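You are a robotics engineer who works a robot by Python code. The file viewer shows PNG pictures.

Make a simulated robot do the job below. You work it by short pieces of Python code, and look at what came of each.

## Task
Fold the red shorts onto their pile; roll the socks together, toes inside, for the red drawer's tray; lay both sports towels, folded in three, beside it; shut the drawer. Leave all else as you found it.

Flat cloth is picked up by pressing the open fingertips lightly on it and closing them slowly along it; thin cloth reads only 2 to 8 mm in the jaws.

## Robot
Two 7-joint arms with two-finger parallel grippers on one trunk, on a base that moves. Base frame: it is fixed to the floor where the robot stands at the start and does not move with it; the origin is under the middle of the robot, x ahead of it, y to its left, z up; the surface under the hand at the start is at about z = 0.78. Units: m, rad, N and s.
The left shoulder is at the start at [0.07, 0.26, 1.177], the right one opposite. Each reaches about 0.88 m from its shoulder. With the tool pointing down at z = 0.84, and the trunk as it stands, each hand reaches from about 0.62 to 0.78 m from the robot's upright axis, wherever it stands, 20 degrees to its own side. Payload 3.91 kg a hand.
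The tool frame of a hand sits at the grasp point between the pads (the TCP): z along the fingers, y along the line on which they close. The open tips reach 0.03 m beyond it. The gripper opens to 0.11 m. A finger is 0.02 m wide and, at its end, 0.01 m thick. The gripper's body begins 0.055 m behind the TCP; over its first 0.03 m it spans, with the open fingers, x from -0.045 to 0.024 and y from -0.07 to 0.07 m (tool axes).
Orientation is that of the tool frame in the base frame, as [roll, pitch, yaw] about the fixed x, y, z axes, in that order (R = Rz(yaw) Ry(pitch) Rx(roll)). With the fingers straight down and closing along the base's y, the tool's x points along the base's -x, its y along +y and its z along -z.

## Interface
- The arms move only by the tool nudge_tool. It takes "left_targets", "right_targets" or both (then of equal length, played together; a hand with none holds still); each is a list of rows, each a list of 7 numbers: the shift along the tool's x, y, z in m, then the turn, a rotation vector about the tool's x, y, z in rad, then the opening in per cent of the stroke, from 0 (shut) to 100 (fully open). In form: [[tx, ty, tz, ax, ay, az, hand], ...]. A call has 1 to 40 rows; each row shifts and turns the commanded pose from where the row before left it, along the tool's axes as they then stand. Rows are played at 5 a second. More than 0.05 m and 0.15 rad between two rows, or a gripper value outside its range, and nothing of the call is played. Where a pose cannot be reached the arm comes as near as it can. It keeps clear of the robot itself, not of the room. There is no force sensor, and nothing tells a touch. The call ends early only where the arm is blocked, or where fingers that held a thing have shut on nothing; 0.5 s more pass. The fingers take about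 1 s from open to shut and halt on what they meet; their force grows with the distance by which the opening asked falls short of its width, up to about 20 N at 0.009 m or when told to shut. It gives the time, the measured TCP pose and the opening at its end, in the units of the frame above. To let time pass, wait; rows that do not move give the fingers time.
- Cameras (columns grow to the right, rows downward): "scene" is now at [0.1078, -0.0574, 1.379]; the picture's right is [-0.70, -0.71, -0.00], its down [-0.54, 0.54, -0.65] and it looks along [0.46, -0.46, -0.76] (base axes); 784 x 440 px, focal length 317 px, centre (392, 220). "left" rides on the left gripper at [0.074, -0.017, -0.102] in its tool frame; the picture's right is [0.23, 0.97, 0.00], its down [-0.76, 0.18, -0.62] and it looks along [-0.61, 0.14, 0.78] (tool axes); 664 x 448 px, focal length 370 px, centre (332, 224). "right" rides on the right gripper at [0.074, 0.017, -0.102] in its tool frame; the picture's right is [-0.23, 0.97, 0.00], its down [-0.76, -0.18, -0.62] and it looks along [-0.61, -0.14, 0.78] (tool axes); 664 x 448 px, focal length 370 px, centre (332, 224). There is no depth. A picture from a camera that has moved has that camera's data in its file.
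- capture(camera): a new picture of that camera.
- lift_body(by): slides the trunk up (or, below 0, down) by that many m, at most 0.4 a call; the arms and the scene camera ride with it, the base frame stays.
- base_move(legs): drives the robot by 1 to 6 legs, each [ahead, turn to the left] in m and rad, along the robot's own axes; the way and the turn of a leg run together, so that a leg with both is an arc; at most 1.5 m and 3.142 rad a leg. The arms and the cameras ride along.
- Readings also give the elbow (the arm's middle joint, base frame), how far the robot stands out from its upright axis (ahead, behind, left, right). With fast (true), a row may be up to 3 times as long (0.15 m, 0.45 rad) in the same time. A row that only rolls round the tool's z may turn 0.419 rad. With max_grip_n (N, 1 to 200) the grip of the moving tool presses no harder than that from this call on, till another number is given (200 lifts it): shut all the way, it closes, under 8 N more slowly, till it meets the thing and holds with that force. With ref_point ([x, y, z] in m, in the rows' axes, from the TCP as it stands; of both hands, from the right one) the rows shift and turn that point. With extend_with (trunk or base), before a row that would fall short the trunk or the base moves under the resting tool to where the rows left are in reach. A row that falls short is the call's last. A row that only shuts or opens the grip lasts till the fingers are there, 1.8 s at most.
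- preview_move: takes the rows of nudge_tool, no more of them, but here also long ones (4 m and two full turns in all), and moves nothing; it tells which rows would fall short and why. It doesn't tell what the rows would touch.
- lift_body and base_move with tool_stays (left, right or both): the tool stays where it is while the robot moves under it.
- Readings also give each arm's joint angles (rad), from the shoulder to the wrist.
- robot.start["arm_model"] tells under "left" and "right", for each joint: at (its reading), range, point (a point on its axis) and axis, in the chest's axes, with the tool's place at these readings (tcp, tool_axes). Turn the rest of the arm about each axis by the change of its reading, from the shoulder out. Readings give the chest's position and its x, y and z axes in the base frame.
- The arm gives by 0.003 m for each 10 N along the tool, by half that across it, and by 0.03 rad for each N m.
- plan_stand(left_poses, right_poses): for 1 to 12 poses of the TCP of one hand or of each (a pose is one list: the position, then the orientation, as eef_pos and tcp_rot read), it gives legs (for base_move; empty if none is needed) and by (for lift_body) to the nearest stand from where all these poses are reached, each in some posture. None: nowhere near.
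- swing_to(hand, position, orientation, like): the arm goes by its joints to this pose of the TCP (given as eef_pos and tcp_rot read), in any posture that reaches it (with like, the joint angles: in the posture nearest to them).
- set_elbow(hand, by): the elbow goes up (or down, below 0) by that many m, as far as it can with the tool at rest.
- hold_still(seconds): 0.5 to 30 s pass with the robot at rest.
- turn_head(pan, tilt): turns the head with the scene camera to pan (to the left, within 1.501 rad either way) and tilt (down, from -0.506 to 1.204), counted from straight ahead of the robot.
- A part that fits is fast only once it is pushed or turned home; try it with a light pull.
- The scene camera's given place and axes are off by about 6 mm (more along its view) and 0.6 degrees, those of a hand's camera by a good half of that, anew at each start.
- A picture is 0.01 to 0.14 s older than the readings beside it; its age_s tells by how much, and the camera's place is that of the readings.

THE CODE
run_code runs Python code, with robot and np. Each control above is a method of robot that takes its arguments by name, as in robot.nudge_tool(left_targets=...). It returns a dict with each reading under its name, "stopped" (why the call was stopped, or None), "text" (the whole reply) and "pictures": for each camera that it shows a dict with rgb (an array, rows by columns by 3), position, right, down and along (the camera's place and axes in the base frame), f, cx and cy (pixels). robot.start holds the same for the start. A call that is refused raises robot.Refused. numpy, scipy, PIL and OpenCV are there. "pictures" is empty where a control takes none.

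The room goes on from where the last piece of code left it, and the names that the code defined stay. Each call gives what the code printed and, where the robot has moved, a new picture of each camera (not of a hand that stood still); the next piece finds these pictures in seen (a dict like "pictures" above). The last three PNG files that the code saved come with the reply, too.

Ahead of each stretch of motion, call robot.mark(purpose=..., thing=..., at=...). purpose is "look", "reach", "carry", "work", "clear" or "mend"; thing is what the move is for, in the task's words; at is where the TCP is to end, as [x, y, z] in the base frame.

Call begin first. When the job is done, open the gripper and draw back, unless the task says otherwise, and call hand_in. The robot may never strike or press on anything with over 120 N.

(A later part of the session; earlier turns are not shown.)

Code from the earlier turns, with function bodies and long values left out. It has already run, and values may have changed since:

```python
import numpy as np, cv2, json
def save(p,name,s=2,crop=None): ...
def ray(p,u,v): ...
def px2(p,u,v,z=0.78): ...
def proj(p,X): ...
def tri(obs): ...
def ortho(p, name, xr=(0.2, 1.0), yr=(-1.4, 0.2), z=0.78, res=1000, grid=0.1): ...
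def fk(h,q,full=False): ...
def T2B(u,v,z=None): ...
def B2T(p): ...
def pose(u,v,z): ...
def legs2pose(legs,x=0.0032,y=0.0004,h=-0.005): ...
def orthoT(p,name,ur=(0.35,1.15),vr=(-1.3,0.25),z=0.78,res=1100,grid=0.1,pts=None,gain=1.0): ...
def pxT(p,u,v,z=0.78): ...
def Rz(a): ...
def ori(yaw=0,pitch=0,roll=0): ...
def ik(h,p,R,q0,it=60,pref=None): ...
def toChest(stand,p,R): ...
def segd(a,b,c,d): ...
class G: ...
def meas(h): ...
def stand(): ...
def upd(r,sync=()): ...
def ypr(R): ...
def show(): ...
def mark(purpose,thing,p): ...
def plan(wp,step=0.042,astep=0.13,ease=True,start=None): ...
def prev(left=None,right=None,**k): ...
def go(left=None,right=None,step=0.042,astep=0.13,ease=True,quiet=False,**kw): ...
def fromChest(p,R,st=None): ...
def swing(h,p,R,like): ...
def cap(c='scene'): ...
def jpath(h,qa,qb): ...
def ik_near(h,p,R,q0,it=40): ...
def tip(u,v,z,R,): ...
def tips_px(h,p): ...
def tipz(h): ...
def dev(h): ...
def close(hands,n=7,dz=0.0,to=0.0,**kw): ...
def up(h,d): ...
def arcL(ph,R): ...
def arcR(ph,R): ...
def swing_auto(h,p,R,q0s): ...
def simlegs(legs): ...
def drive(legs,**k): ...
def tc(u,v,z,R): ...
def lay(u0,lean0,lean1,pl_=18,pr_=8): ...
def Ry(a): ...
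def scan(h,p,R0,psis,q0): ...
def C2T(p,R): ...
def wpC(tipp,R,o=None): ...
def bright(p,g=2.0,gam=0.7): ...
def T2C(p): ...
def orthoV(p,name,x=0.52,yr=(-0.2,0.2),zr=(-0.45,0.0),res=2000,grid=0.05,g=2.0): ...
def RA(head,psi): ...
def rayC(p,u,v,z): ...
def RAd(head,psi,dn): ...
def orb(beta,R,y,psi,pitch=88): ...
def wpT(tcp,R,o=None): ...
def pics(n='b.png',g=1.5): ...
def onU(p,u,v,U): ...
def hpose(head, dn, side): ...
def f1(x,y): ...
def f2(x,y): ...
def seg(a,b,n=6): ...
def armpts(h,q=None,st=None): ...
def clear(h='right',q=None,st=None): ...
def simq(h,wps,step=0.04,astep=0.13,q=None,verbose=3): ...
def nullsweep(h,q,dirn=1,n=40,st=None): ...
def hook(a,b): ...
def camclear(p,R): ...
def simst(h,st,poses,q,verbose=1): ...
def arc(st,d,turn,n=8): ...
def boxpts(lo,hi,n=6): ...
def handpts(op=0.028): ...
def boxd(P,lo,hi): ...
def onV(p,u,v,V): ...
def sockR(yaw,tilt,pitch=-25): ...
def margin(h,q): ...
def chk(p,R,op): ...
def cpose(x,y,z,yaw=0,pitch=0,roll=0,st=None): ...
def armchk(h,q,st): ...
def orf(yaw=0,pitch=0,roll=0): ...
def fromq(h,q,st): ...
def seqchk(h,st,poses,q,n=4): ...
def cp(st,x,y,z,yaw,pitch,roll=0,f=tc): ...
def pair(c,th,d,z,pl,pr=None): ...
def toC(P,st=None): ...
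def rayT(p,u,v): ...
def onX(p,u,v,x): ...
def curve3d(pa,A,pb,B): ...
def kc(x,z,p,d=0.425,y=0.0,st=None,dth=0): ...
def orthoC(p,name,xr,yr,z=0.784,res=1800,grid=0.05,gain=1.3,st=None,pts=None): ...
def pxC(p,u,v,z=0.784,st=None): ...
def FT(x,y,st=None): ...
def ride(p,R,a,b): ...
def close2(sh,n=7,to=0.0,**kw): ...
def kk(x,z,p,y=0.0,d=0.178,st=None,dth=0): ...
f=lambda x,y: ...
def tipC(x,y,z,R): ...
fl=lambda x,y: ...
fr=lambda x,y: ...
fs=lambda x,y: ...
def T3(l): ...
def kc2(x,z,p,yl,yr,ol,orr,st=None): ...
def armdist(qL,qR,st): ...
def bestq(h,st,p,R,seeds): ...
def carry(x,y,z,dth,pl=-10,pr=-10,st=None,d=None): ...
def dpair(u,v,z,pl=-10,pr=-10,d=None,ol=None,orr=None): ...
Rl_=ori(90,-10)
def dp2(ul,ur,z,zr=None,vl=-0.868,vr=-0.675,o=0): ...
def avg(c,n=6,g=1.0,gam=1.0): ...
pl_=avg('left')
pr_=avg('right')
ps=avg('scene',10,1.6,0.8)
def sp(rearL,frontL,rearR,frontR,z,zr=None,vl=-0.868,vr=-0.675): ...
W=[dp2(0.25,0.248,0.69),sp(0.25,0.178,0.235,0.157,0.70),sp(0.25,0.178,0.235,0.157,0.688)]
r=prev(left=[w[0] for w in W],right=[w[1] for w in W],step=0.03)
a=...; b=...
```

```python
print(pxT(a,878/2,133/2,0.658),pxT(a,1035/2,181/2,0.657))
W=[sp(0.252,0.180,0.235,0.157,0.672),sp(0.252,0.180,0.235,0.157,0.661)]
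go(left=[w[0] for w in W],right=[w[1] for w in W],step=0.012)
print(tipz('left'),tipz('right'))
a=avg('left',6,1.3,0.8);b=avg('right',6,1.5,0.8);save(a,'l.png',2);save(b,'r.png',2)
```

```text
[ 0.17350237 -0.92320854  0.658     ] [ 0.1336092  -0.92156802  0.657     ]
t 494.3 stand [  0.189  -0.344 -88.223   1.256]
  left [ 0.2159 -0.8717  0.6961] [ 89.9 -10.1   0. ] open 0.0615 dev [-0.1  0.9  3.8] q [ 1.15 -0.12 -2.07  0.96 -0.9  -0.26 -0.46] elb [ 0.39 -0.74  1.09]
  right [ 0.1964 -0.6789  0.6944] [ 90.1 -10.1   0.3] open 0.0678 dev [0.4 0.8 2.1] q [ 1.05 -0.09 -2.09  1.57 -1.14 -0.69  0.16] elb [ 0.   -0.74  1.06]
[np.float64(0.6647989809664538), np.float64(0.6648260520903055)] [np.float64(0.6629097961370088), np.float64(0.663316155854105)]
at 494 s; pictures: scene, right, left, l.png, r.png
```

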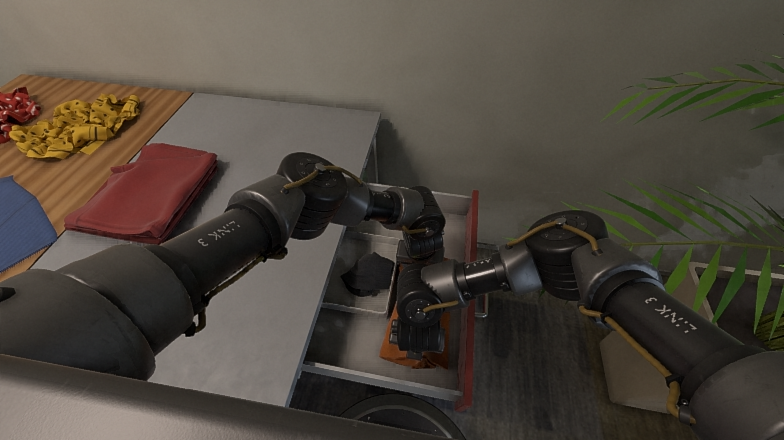

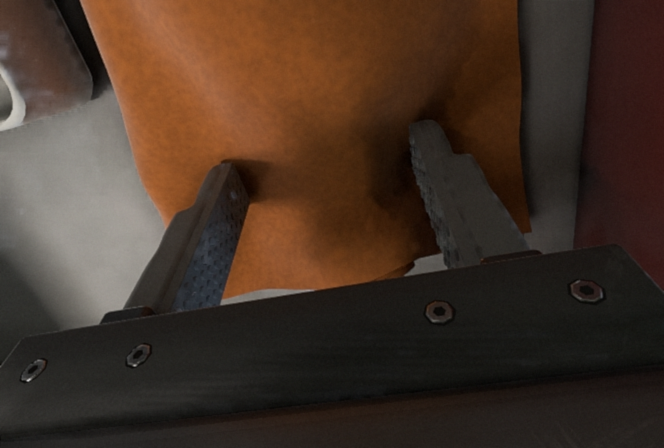

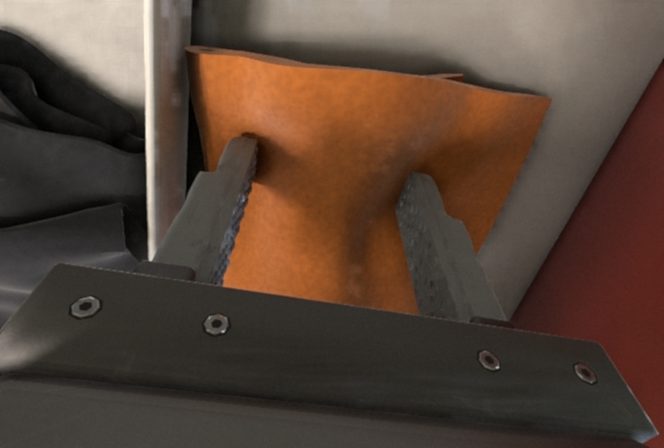

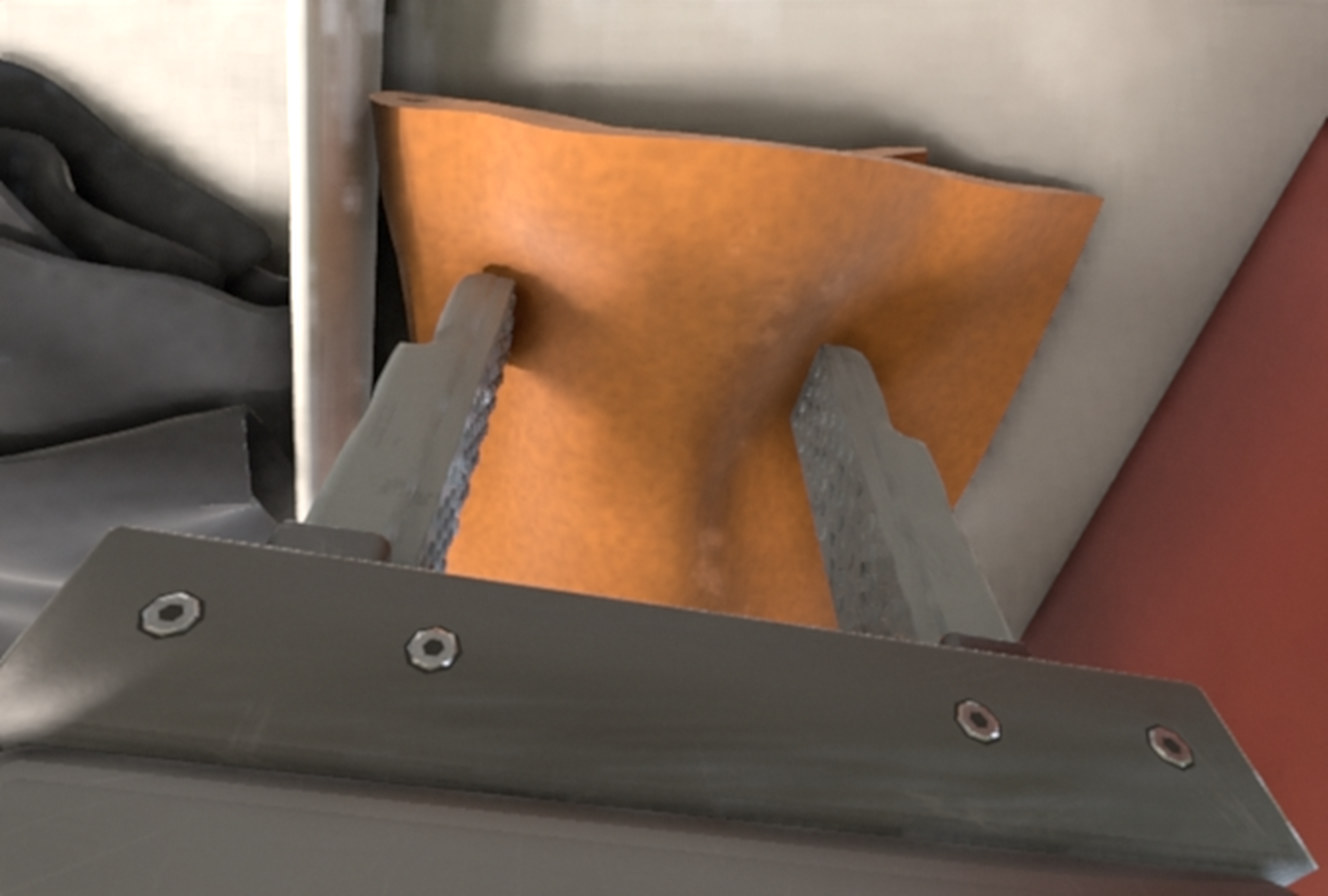

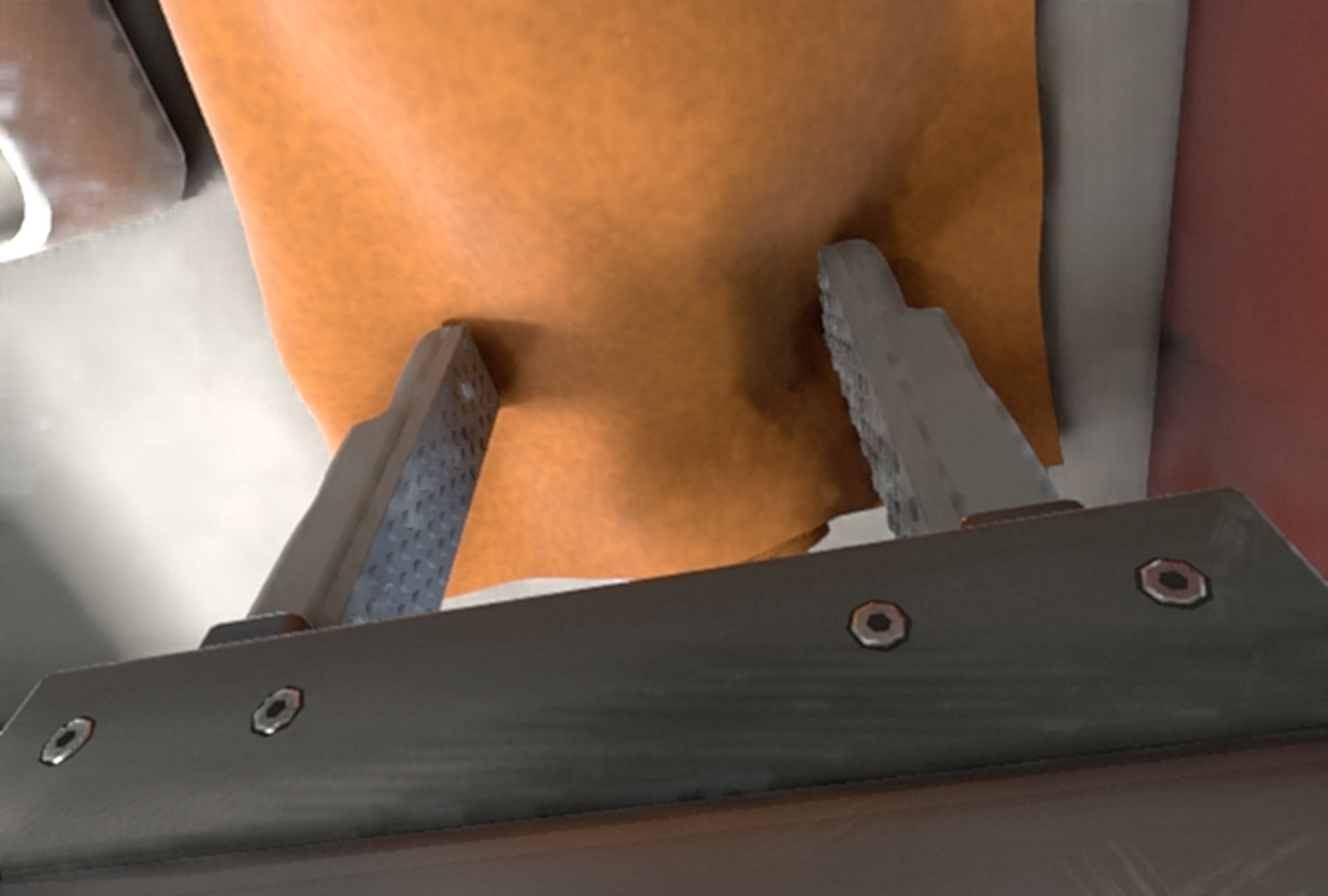

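```python
W=[sp(0.252,0.150,0.235,0.130,0.6625,0.661)]
mark('work','orange towel',W[-1][0][0])
go(left=[w[0] for w in W],right=[w[1] for w in W],step=0.003,ease=False)
print(tipz('left'),tipz('right'))
a=avg('left',6,1.3,0.8);b=avg('right',6,1.5,0.8);save(a,'l.png',2);save(b,'r.png',2)
ps=avg('scene',10,1.6,0.8);save(ps,'s.png',10,crop=(360,310,470,390))
```

```text
t 496.1 stand [  0.189  -0.344 -88.223   1.255]
  left [ 0.2023 -0.8719  0.6946] [ 90.  -10.3  -0.1] open 0.0918 dev [1.3 0.8 0.8] q [ 1.14 -0.16 -2.07  0.92 -0.91 -0.26 -0.47] elb [ 0.38 -0.74  1.09]
  right [ 0.1833 -0.6785  0.6932] [90.1 -9.8 -0.4] open 0.0927 dev [0.8 1.1 0.9] q [ 1.05 -0.05 -2.1   1.61 -1.11 -0.71  0.14] elb [-0.01 -0.74  1.06]
[np.float64(0.6633710533782089), np.float64(0.663217808452899)] [np.float64(0.6622571111601495), np.float64(0.6616159112211356)]
at 496 s; pictures: scene, right, left, l.png, r.png, s.png
```

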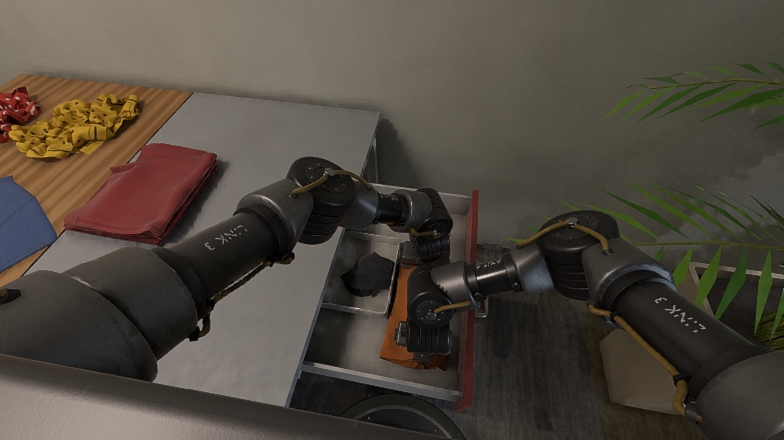

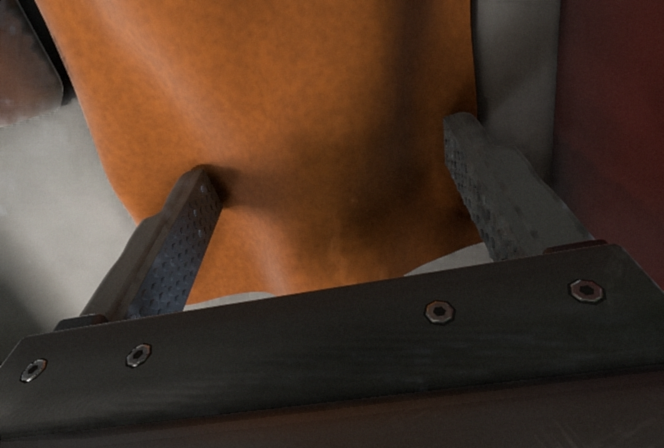

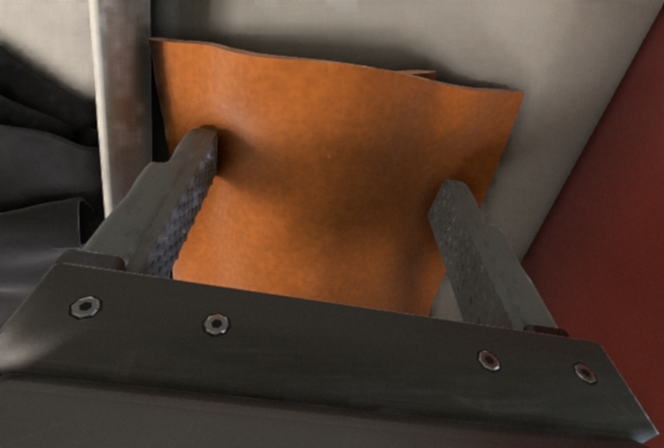

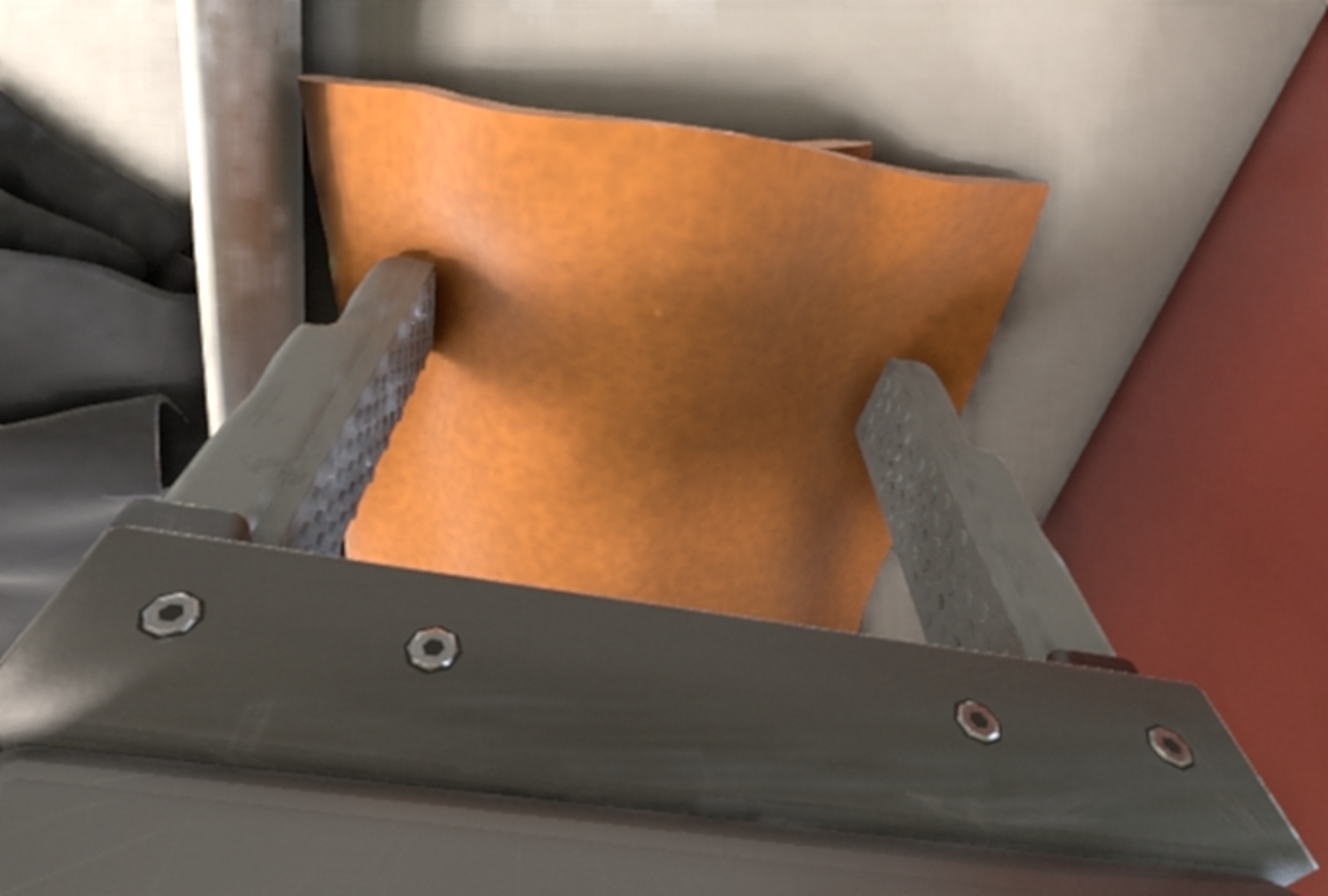

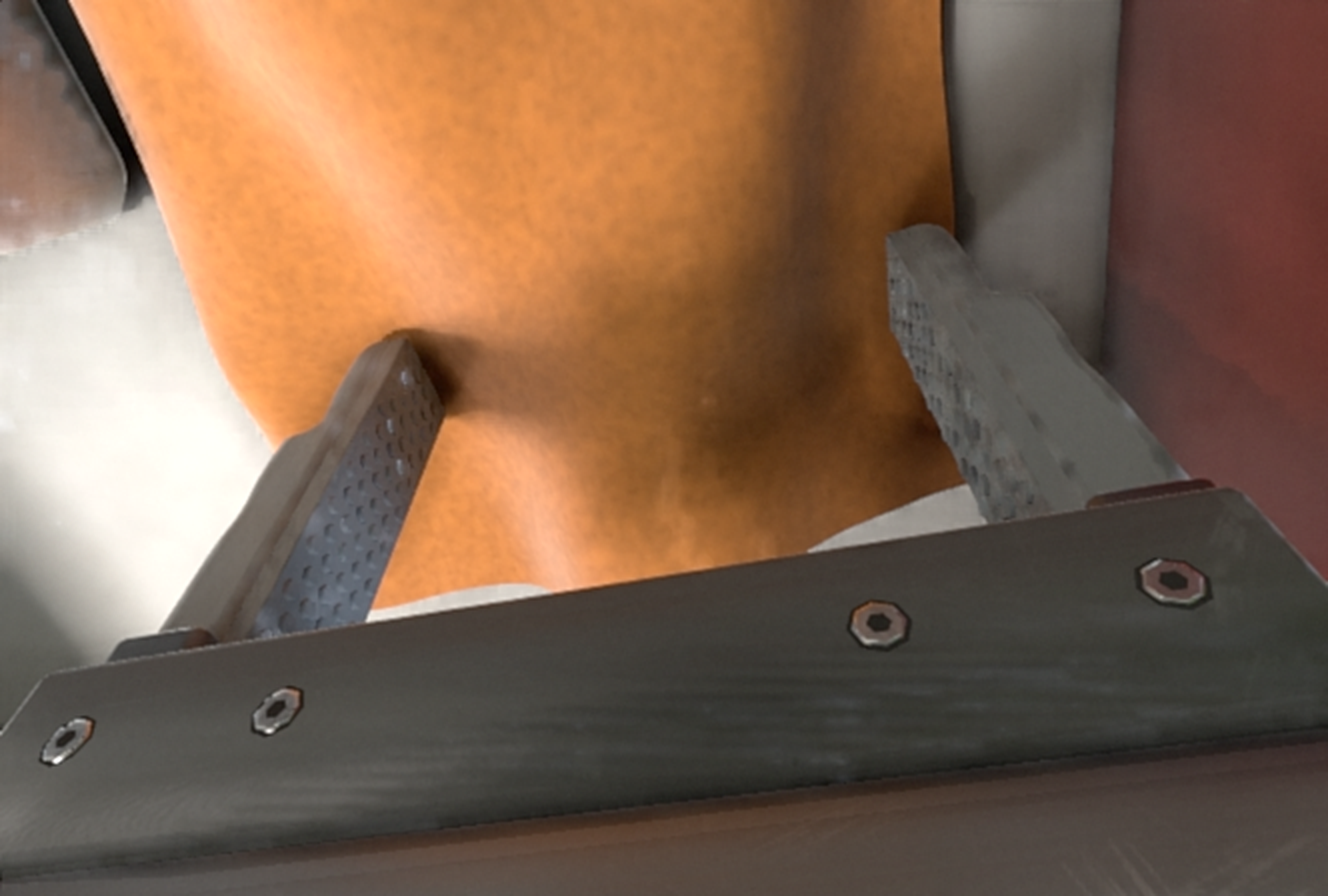

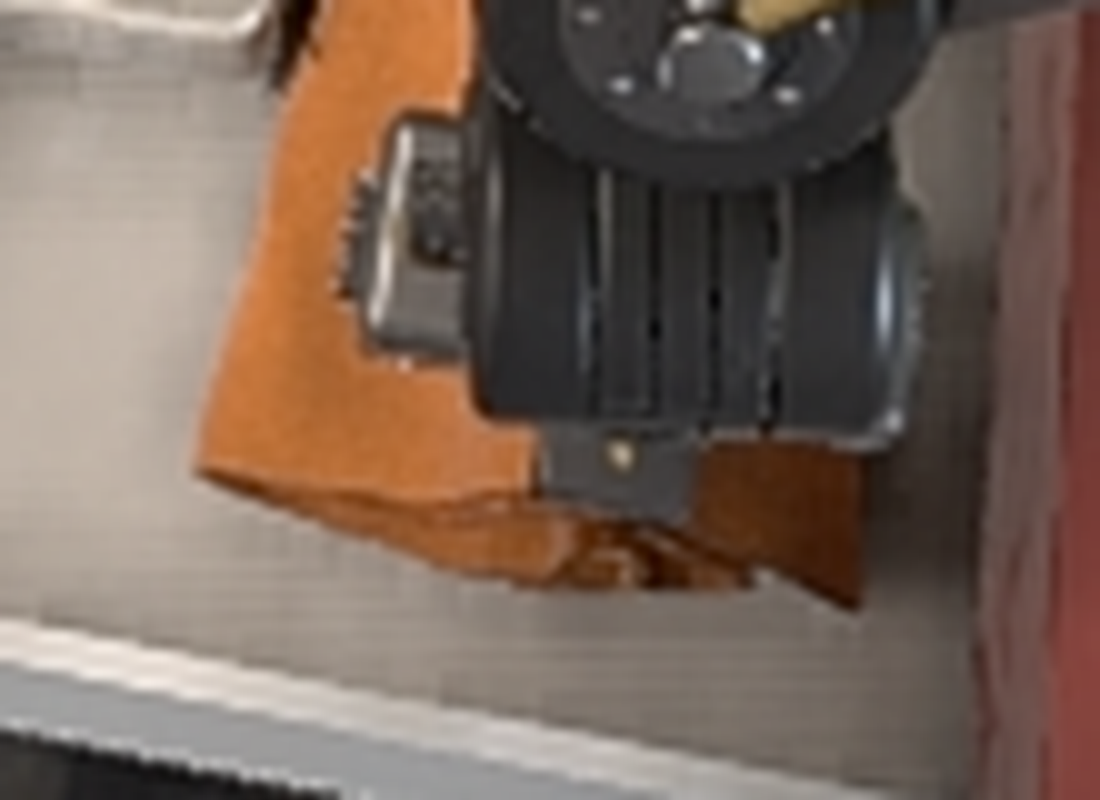

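```python
print(pxT(a,870/2,143/2,0.658),pxT(a,1047/2,184/2,0.657))
print([ (j['range']) for j in robot.start['arm_model']['left']['joints']] if 'joints' in robot.start['arm_model']['left'] else robot.start['arm_model']['left'].keys())
def rp(u,z,p=0,vl=-0.872,vr=-0.672,o=None,ur=None,zr=None,yaw=180):
    R=ori(yaw,p)
    return (tc(u,vl,z,R),R,o),(tc(u if ur is None else ur,vr,z if zr is None else zr,R),R,o)
W=[sp(0.252,0.150,0.235,0.130,0.70),rp(0.235,0.715,0,o=52,yaw=150),rp(0.25,0.70,0,o=52,ur=0.252),rp(0.25,0.675,0,o=52,ur=0.252)]
r=prev(left=[w[0] for w in W],right=[w[1] for w in W])
```

```text
[ 0.17123918 -0.92158076  0.658     ] [ 0.13351752 -0.92225982  0.657     ]
dict_keys(['at', 'range', 'point', 'axis', 'slides', 'tcp', 'tool_axes'])
15 rows: every row is in reach
at 496 s; pictures: scene
```

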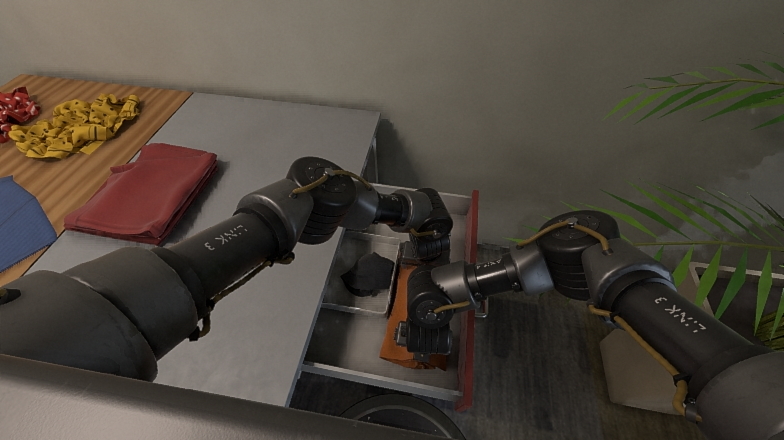

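```python
print(np.round(robot.start['arm_model']['left']['range'],2).tolist());print(np.round(robot.start['arm_model']['right']['range'],2).tolist())
for yaw,mid in ((180,150),(0,30)):
    W=[sp(0.252,0.150,0.235,0.130,0.70),rp(0.235,0.715,0,o=52,yaw=mid),rp(0.25,0.70,0,o=52,ur=0.252,yaw=yaw),rp(0.25,0.665,0,o=52,ur=0.252,yaw=yaw),
       rp(0.225,0.74,0,-0.855,-0.69,yaw=yaw),rp(0.16,0.82,0,-0.855,-0.69,yaw=yaw),rp(0.14,0.82,0,-0.855,-0.69,yaw=yaw)]
    print('yaw',yaw)
    for i,h in enumerate(('left','right')):
        q=simq(h,[w[i] for w in W],verbose=4);print(q.round(2),armchk(h,q,stand()))
```

```text
[[-1.15, 2.97], [-0.4, 2.57], [-2.57, 2.57], [0.03, 2.51], [-1.47, 1.47], [-2.01, 2.01], [-3.0, 3.0]]
[[-1.15, 2.97], [-0.4, 2.57], [-2.57, 2.57], [0.03, 2.51], [-1.47, 1.47], [-2.01, 2.01], [-3.0, 3.0]]
yaw 180
0 0.0 [ 1.19 -0.13 -2.04  0.99 -0.96 -0.26 -0.43] 0.12 elb [ 0.38 -0.75  1.1 ] wr [ 0.2  -0.84  0.9 ]
4 0.0 [ 1.19 -0.1  -1.88  0.98 -1.11 -0.27 -0.07] 0.124 elb [ 0.39 -0.75  1.11] wr [ 0.21 -0.85  0.93]
8 0.0 [ 1.15 -0.05 -1.73  0.93 -1.2  -0.28  0.29] 0.144 elb [ 0.41 -0.75  1.1 ] wr [ 0.23 -0.87  0.93]
12 0.0 [ 1.1  -0.01 -1.61  0.91 -1.24 -0.35  0.69] 0.162 elb [ 0.43 -0.74  1.08] wr [ 0.25 -0.87  0.93]
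16 0.0 [ 1.09 -0.01 -1.53  1.02 -1.34 -0.43  0.94] 0.147 elb [ 0.43 -0.74  1.08] wr [ 0.23 -0.86  0.95]
20 0.0 [ 1.3  -0.22 -1.64  0.98 -1.42 -0.21  1.16] 0.06 elb [ 0.35 -0.76  1.16] wr [ 0.14 -0.86  1.04]
[ 1.3  -0.22 -1.64  0.98 -1.42 -0.21  1.16] {'palm': 0.06, 'drawer': 0.075, 'table': 0.232}
0 0.0 [ 1.09 -0.06 -2.07  1.67 -1.2  -0.7   0.23] 0.096 elb [-0.01 -0.75  1.07] wr [ 0.18 -0.65  0.9 ]
4 0.0 [ 1.17 -0.09 -2.08  1.72 -1.17 -0.57 -0.15] 0.12 elb [ 0.   -0.76  1.1 ] wr [ 0.19 -0.66  0.93]
8 0.0 [ 1.22 -0.18 -2.11  1.62 -1.11 -0.39 -0.65] 0.144 elb [ 0.04 -0.76  1.11] wr [ 0.23 -0.67  0.93]
12 0.0 [ 1.25 -0.27 -2.19  1.54 -1.03 -0.29 -1.13] 0.166 elb [ 0.07 -0.75  1.13] wr [ 0.25 -0.67  0.93]
16 0.0 [ 1.33 -0.22 -2.2   1.62 -1.01 -0.26 -1.27] 0.155 elb [ 0.05 -0.77  1.15] wr [ 0.23 -0.69  0.95]
20 0.0 [ 1.54  0.01 -2.12  2.07 -1.09 -0.28 -1.12] 0.082 elb [-0.03 -0.8   1.23] wr [ 0.14 -0.69  1.04]
[ 1.54  0.01 -2.12  2.07 -1.09 -0.28 -1.12] {'palm': 0.082, 'drawer': 0.075, 'table': 0.232}
yaw 0
0 0.0 [ 1.19 -0.13 -2.04  0.99 -0.96 -0.26 -0.43] 0.12 elb [ 0.38 -0.75  1.1 ] wr [ 0.2  -0.84  0.9 ]
4 0.0 [ 1.29 -0.11 -2.12  1.08 -0.94 -0.11 -0.77] 0.129 elb [ 0.39 -0.76  1.14] wr [ 0.21 -0.85  0.93]
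8 0.0 [ 1.35 -0.12 -2.25  1.08 -0.88  0.07 -1.21] 0.146 elb [ 0.39 -0.77  1.15] wr [ 0.23 -0.87  0.93]
12 0.0 [ 1.39 -0.14 -2.4   1.1  -0.76  0.16 -1.63] 0.162 elb [ 0.39 -0.77  1.17] wr [ 0.25 -0.87  0.93]
16 0.0 [ 1.45 -0.16 -2.4   1.22 -0.76  0.14 -1.68] 0.147 elb [ 0.38 -0.77  1.19] wr [ 0.23 -0.86  0.95]
20 0.0 [ 1.6  -0.32 -2.28  1.18 -0.9   0.28 -1.58] 0.061 elb [ 0.32 -0.76  1.25] wr [ 0.14 -0.85  1.04]
[ 1.6  -0.32 -2.28  1.18 -0.9   0.28 -1.58] {'palm': 0.061, 'drawer': 0.075, 'table': 0.247}
0 0.0 [ 1.09 -0.06 -2.07  1.67 -1.2  -0.7   0.23] 0.096 elb [-0.01 -0.75  1.07] wr [ 0.18 -0.65  0.9 ]
4 0.0 [ 1.08 -0.07 -1.94  1.67 -1.34 -0.61  0.68] 0.102 elb [-0.   -0.75  1.07] wr [ 0.2  -0.66  0.93]
8 0.0 [ 1.03 -0.11 -1.83  1.56 -1.38 -0.55  1.07] 0.097 elb [ 0.01 -0.74  1.06] wr [ 0.23 -0.67  0.93]
12 0.0 [ 0.97 -0.14 -1.76  1.45 -1.4  -0.57  1.48] 0.089 elb [ 0.02 -0.72  1.04] wr [ 0.25 -0.67  0.93]
16 0.004 [ 1.04 -0.09 -1.75  1.54 -1.42 -0.52  1.67] 0.097 elb [ 0.   -0.74  1.06] wr [ 0.23 -0.69  0.95]
20 0.0 [ 1.33  0.1  -1.84  2.04 -1.41 -0.35  1.98] 0.071 elb [-0.07 -0.79  1.16] wr [ 0.14 -0.69  1.04]
[ 1.33  0.1  -1.84  2.04 -1.41 -0.35  1.98] {'palm': 0.071, 'drawer': 0.075, 'table': 0.247}
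at 496 s; pictures: none, as the robot has not moved
```

```python
W=[sp(0.252,0.150,0.235,0.130,0.70),rp(0.232,0.718,0,o=52,yaw=150),rp(0.25,0.705,0,o=52,ur=0.252),rp(0.25,0.685,0,o=52,ur=0.252)]
mark('mend','orange towel',W[-1][0][0])
go(left=[w[0] for w in W],right=[w[1] for w in W])
print(clear('right'),clear('left'))
a=avg('left',6,1.3,0.8);b=avg('right',6,1.5,0.8);save(a,'l.png',2);save(b,'r.png',2)
```

```text
t 499.6 stand [  0.189  -0.345 -88.223   1.256]
  left [ 0.25   -0.8709  0.7143] [-180.     0.2    0. ] open 0.0567 dev [-0.   1.1 -0.7] q [ 1.06 -0.02 -1.62  0.84 -1.19 -0.35  0.78] elb [ 0.42 -0.74  1.07]
  right [ 0.2521 -0.6711  0.7151] [-1.798e+02  1.000e-01  1.000e-01] open 0.0576 dev [0.1 0.9 0.1] q [ 1.12 -0.23 -2.09  1.44 -1.11 -0.38 -1.42] elb [ 0.05 -0.74  1.09]
(np.float64(0.142), array([ 0.05, -0.74,  1.09])) (np.float64(0.165), array([ 0.25, -0.87,  0.85]))
at 500 s; pictures: scene, right, left, l.png, r.png
```

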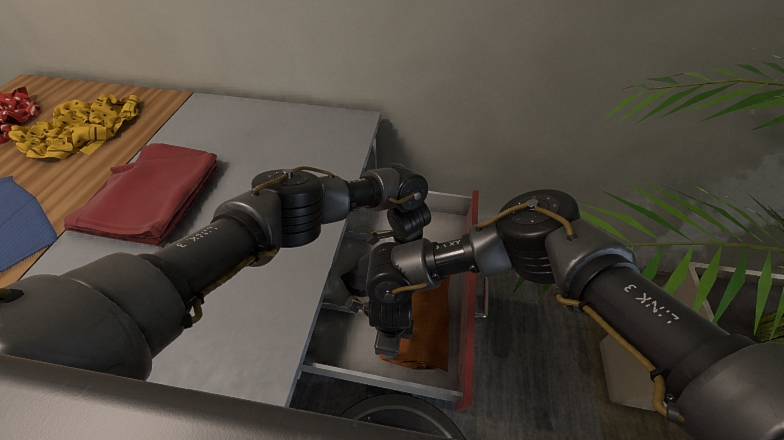

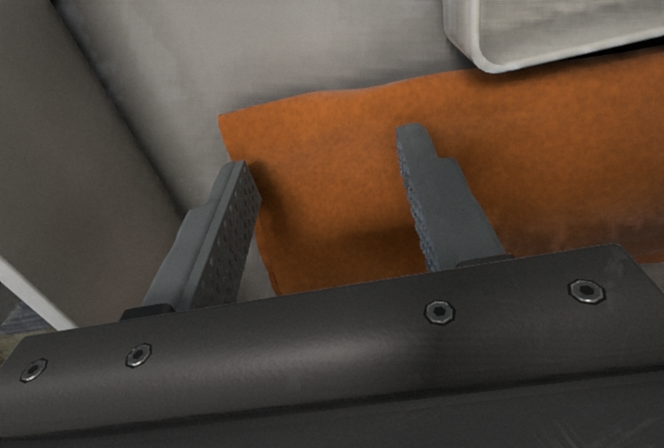

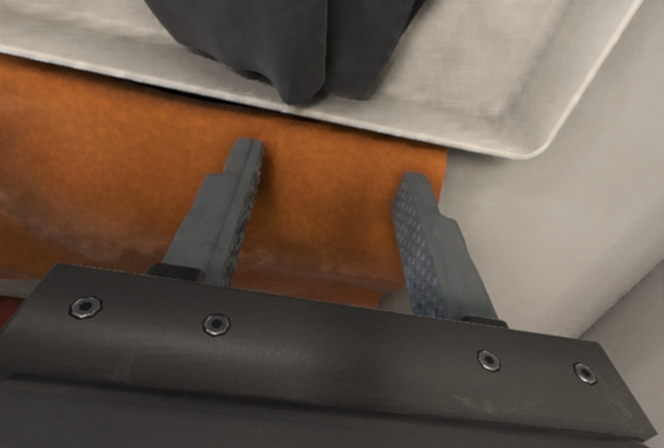

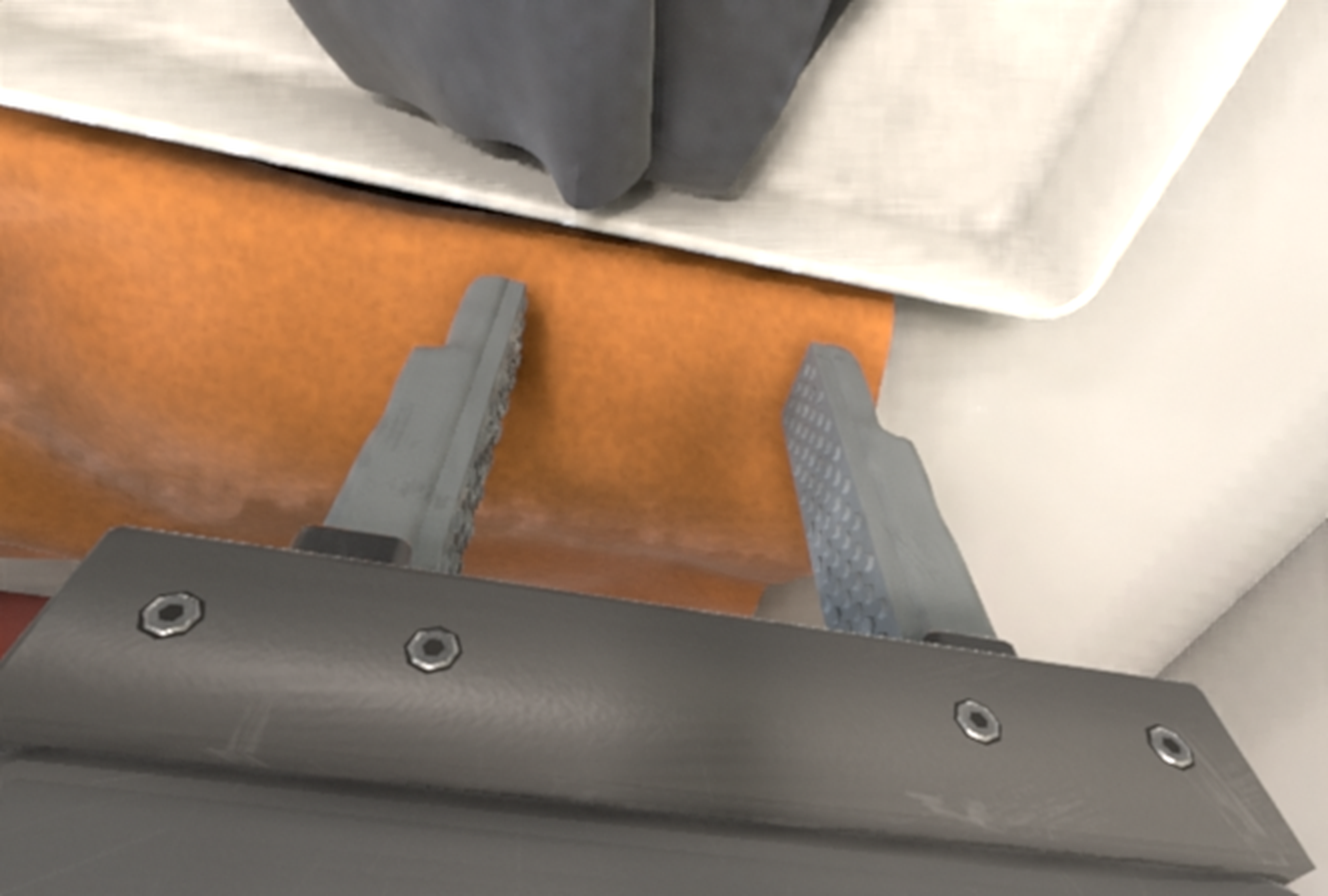

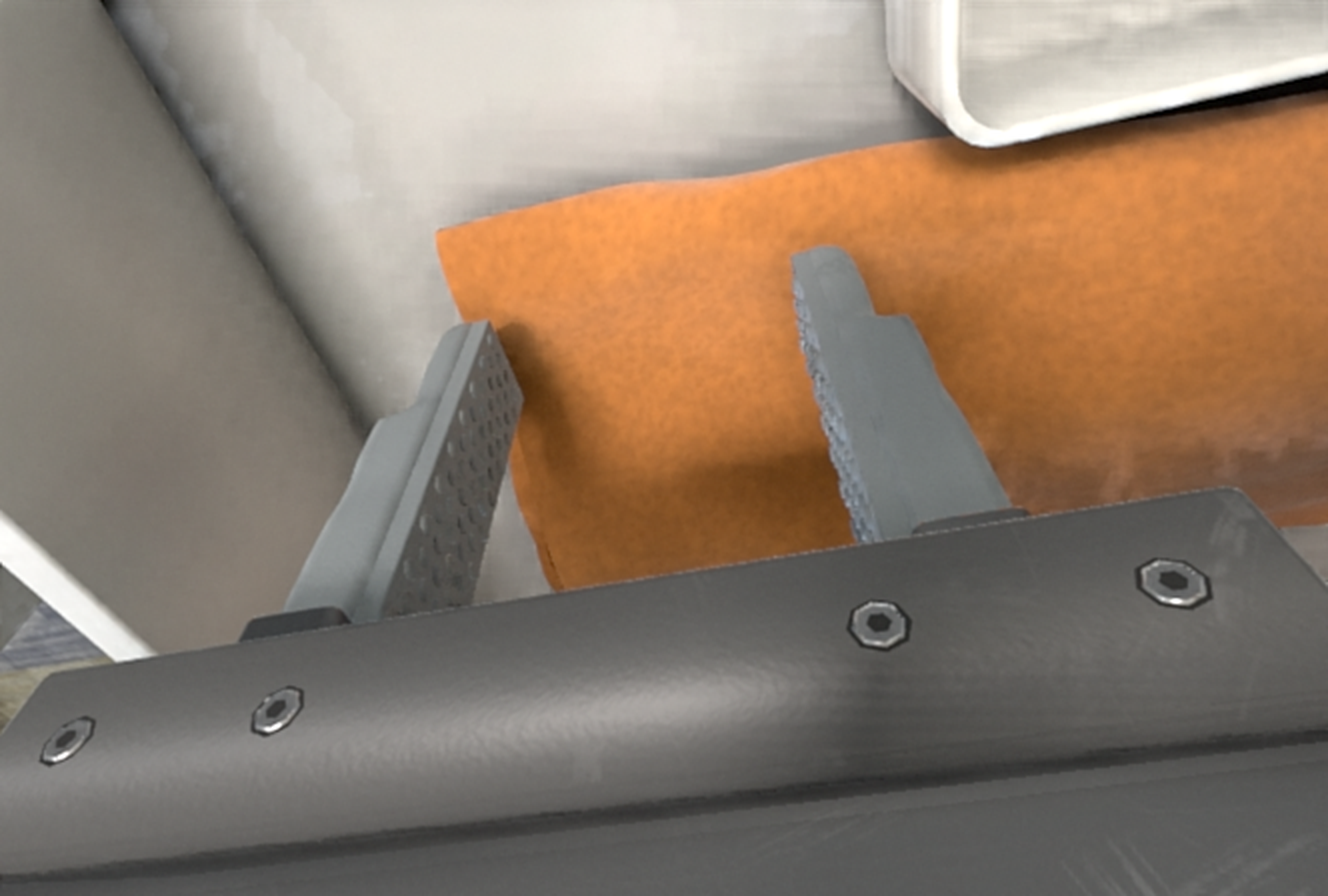

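```python
for x,y in ((437,232),(470,320),(525,480),(720,178),(930,140)): print('R',pxT(b,x/2,y/2,0.664).round(3))
for x,y in ((892,300),(880,400)): print('L',pxT(a,x/2,y/2,0.665).round(3))
for x,y in ((892,292),(400,205),(0,107)): print('rim',pxT(a,x/2,y/2,0.698).round(3))
for x,y in ((985,147),(1300,75)): print('rim',pxT(b,x/2,y/2,0.698).round(3))
```

```text
R [ 0.275 -0.626  0.664]
R [ 0.254 -0.624  0.664]
R [ 0.204 -0.62   0.664]
R [ 0.273 -0.687  0.664]
R [ 0.271 -0.729  0.664]
L [ 0.259 -0.922  0.665]
L [ 0.233 -0.931  0.665]
rim [ 0.275 -0.907  0.698]
rim [ 0.271 -0.823  0.698]
rim [ 0.273 -0.764  0.698]
rim [ 0.28  -0.728  0.698]
rim [ 0.281 -0.773  0.698]
at 500 s; pictures: none, as the robot has not moved
```

```python
W=[rp(0.251,0.672,0,-0.875,-0.668,o=52,ur=0.255),rp(0.251,0.6615,0,-0.875,-0.668,o=52,ur=0.255,zr=0.661)]
mark('reach','orange towel',W[-1][0][0])
go(left=[w[0] for w in W],right=[w[1] for w in W],step=0.012)
print(tipz('left'),tipz('right'))
```

```text
t 500.8 stand [  0.189  -0.344 -88.223   1.256]
  left [ 0.2502 -0.874   0.6949] [179.9   0.3   0.3] open 0.0564 dev [-0.8  1.   3.4] q [ 1.03 -0.06 -1.64  0.73 -1.13 -0.32  0.7 ] elb [ 0.41 -0.73  1.06]
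  right [ 0.2548 -0.6664  0.6938] [-180.    -0.     0.3] open 0.0576 dev [-0.2  1.6  2.8] q [ 1.05 -0.22 -2.07  1.36 -1.1  -0.42 -1.5 ] elb [ 0.05 -0.73  1.06]
[np.float64(0.6646763566658069), np.float64(0.665025332068347)] [np.float64(0.6636226237083394), np.float64(0.6639783146224401)]
at 501 s; pictures: scene, right, left
```

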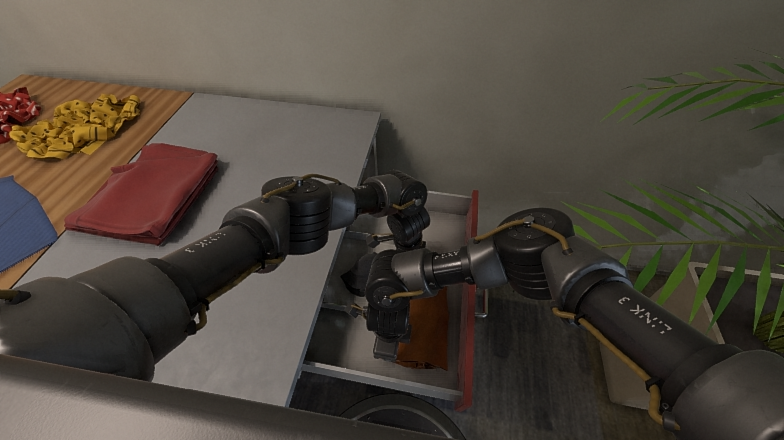

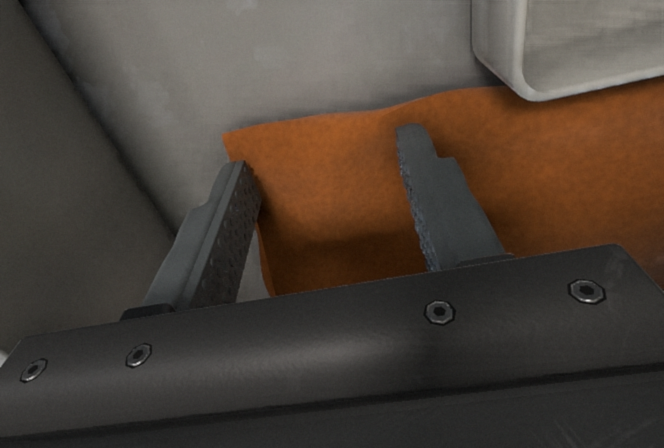

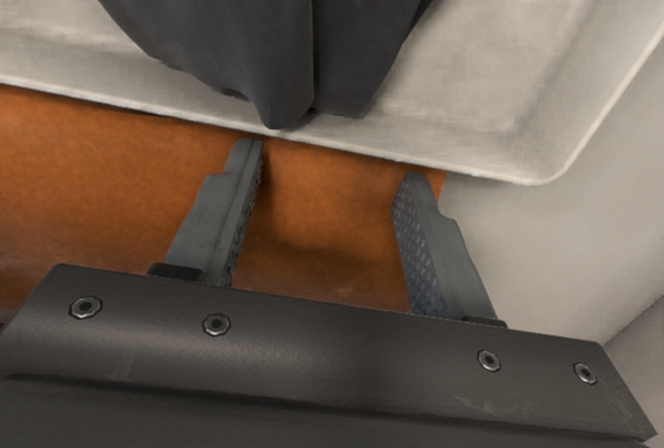

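```python
close2({'left':(0,0.019,0.0008),'right':(0,-0.019,0.0005)},n=7,max_grip_n=12)
show()
a=avg('left',6,1.3,0.8);b=avg('right',6,1.5,0.8);save(a,'l.png',2);save(b,'r.png',2)
```

```text
closed [('left', 0.0204, array([-1.2,  0.3,  3. ])), ('right', 0.015, array([0. , 1.7, 2. ]))]
t 503.1 stand [  0.189  -0.344 -88.223   1.255]
  left [ 0.2498 -0.8557  0.6953] [-1.798e+02  1.000e-01  5.000e-01] open 0.0204 dev [-1.2  0.3  3. ] q [ 1.01 -0.01 -1.62  0.87 -1.15 -0.39  0.79] elb [ 0.43 -0.73  1.05]
  right [ 0.255  -0.6853  0.6935] [-1.798e+02  1.000e-01  2.000e-01] open 0.015 dev [0.  1.7 2. ] q [ 1.07 -0.22 -2.06  1.32 -1.09 -0.39 -1.55] elb [ 0.05 -0.73  1.07]
at 503 s; pictures: scene, right, left, l.png, r.png
```

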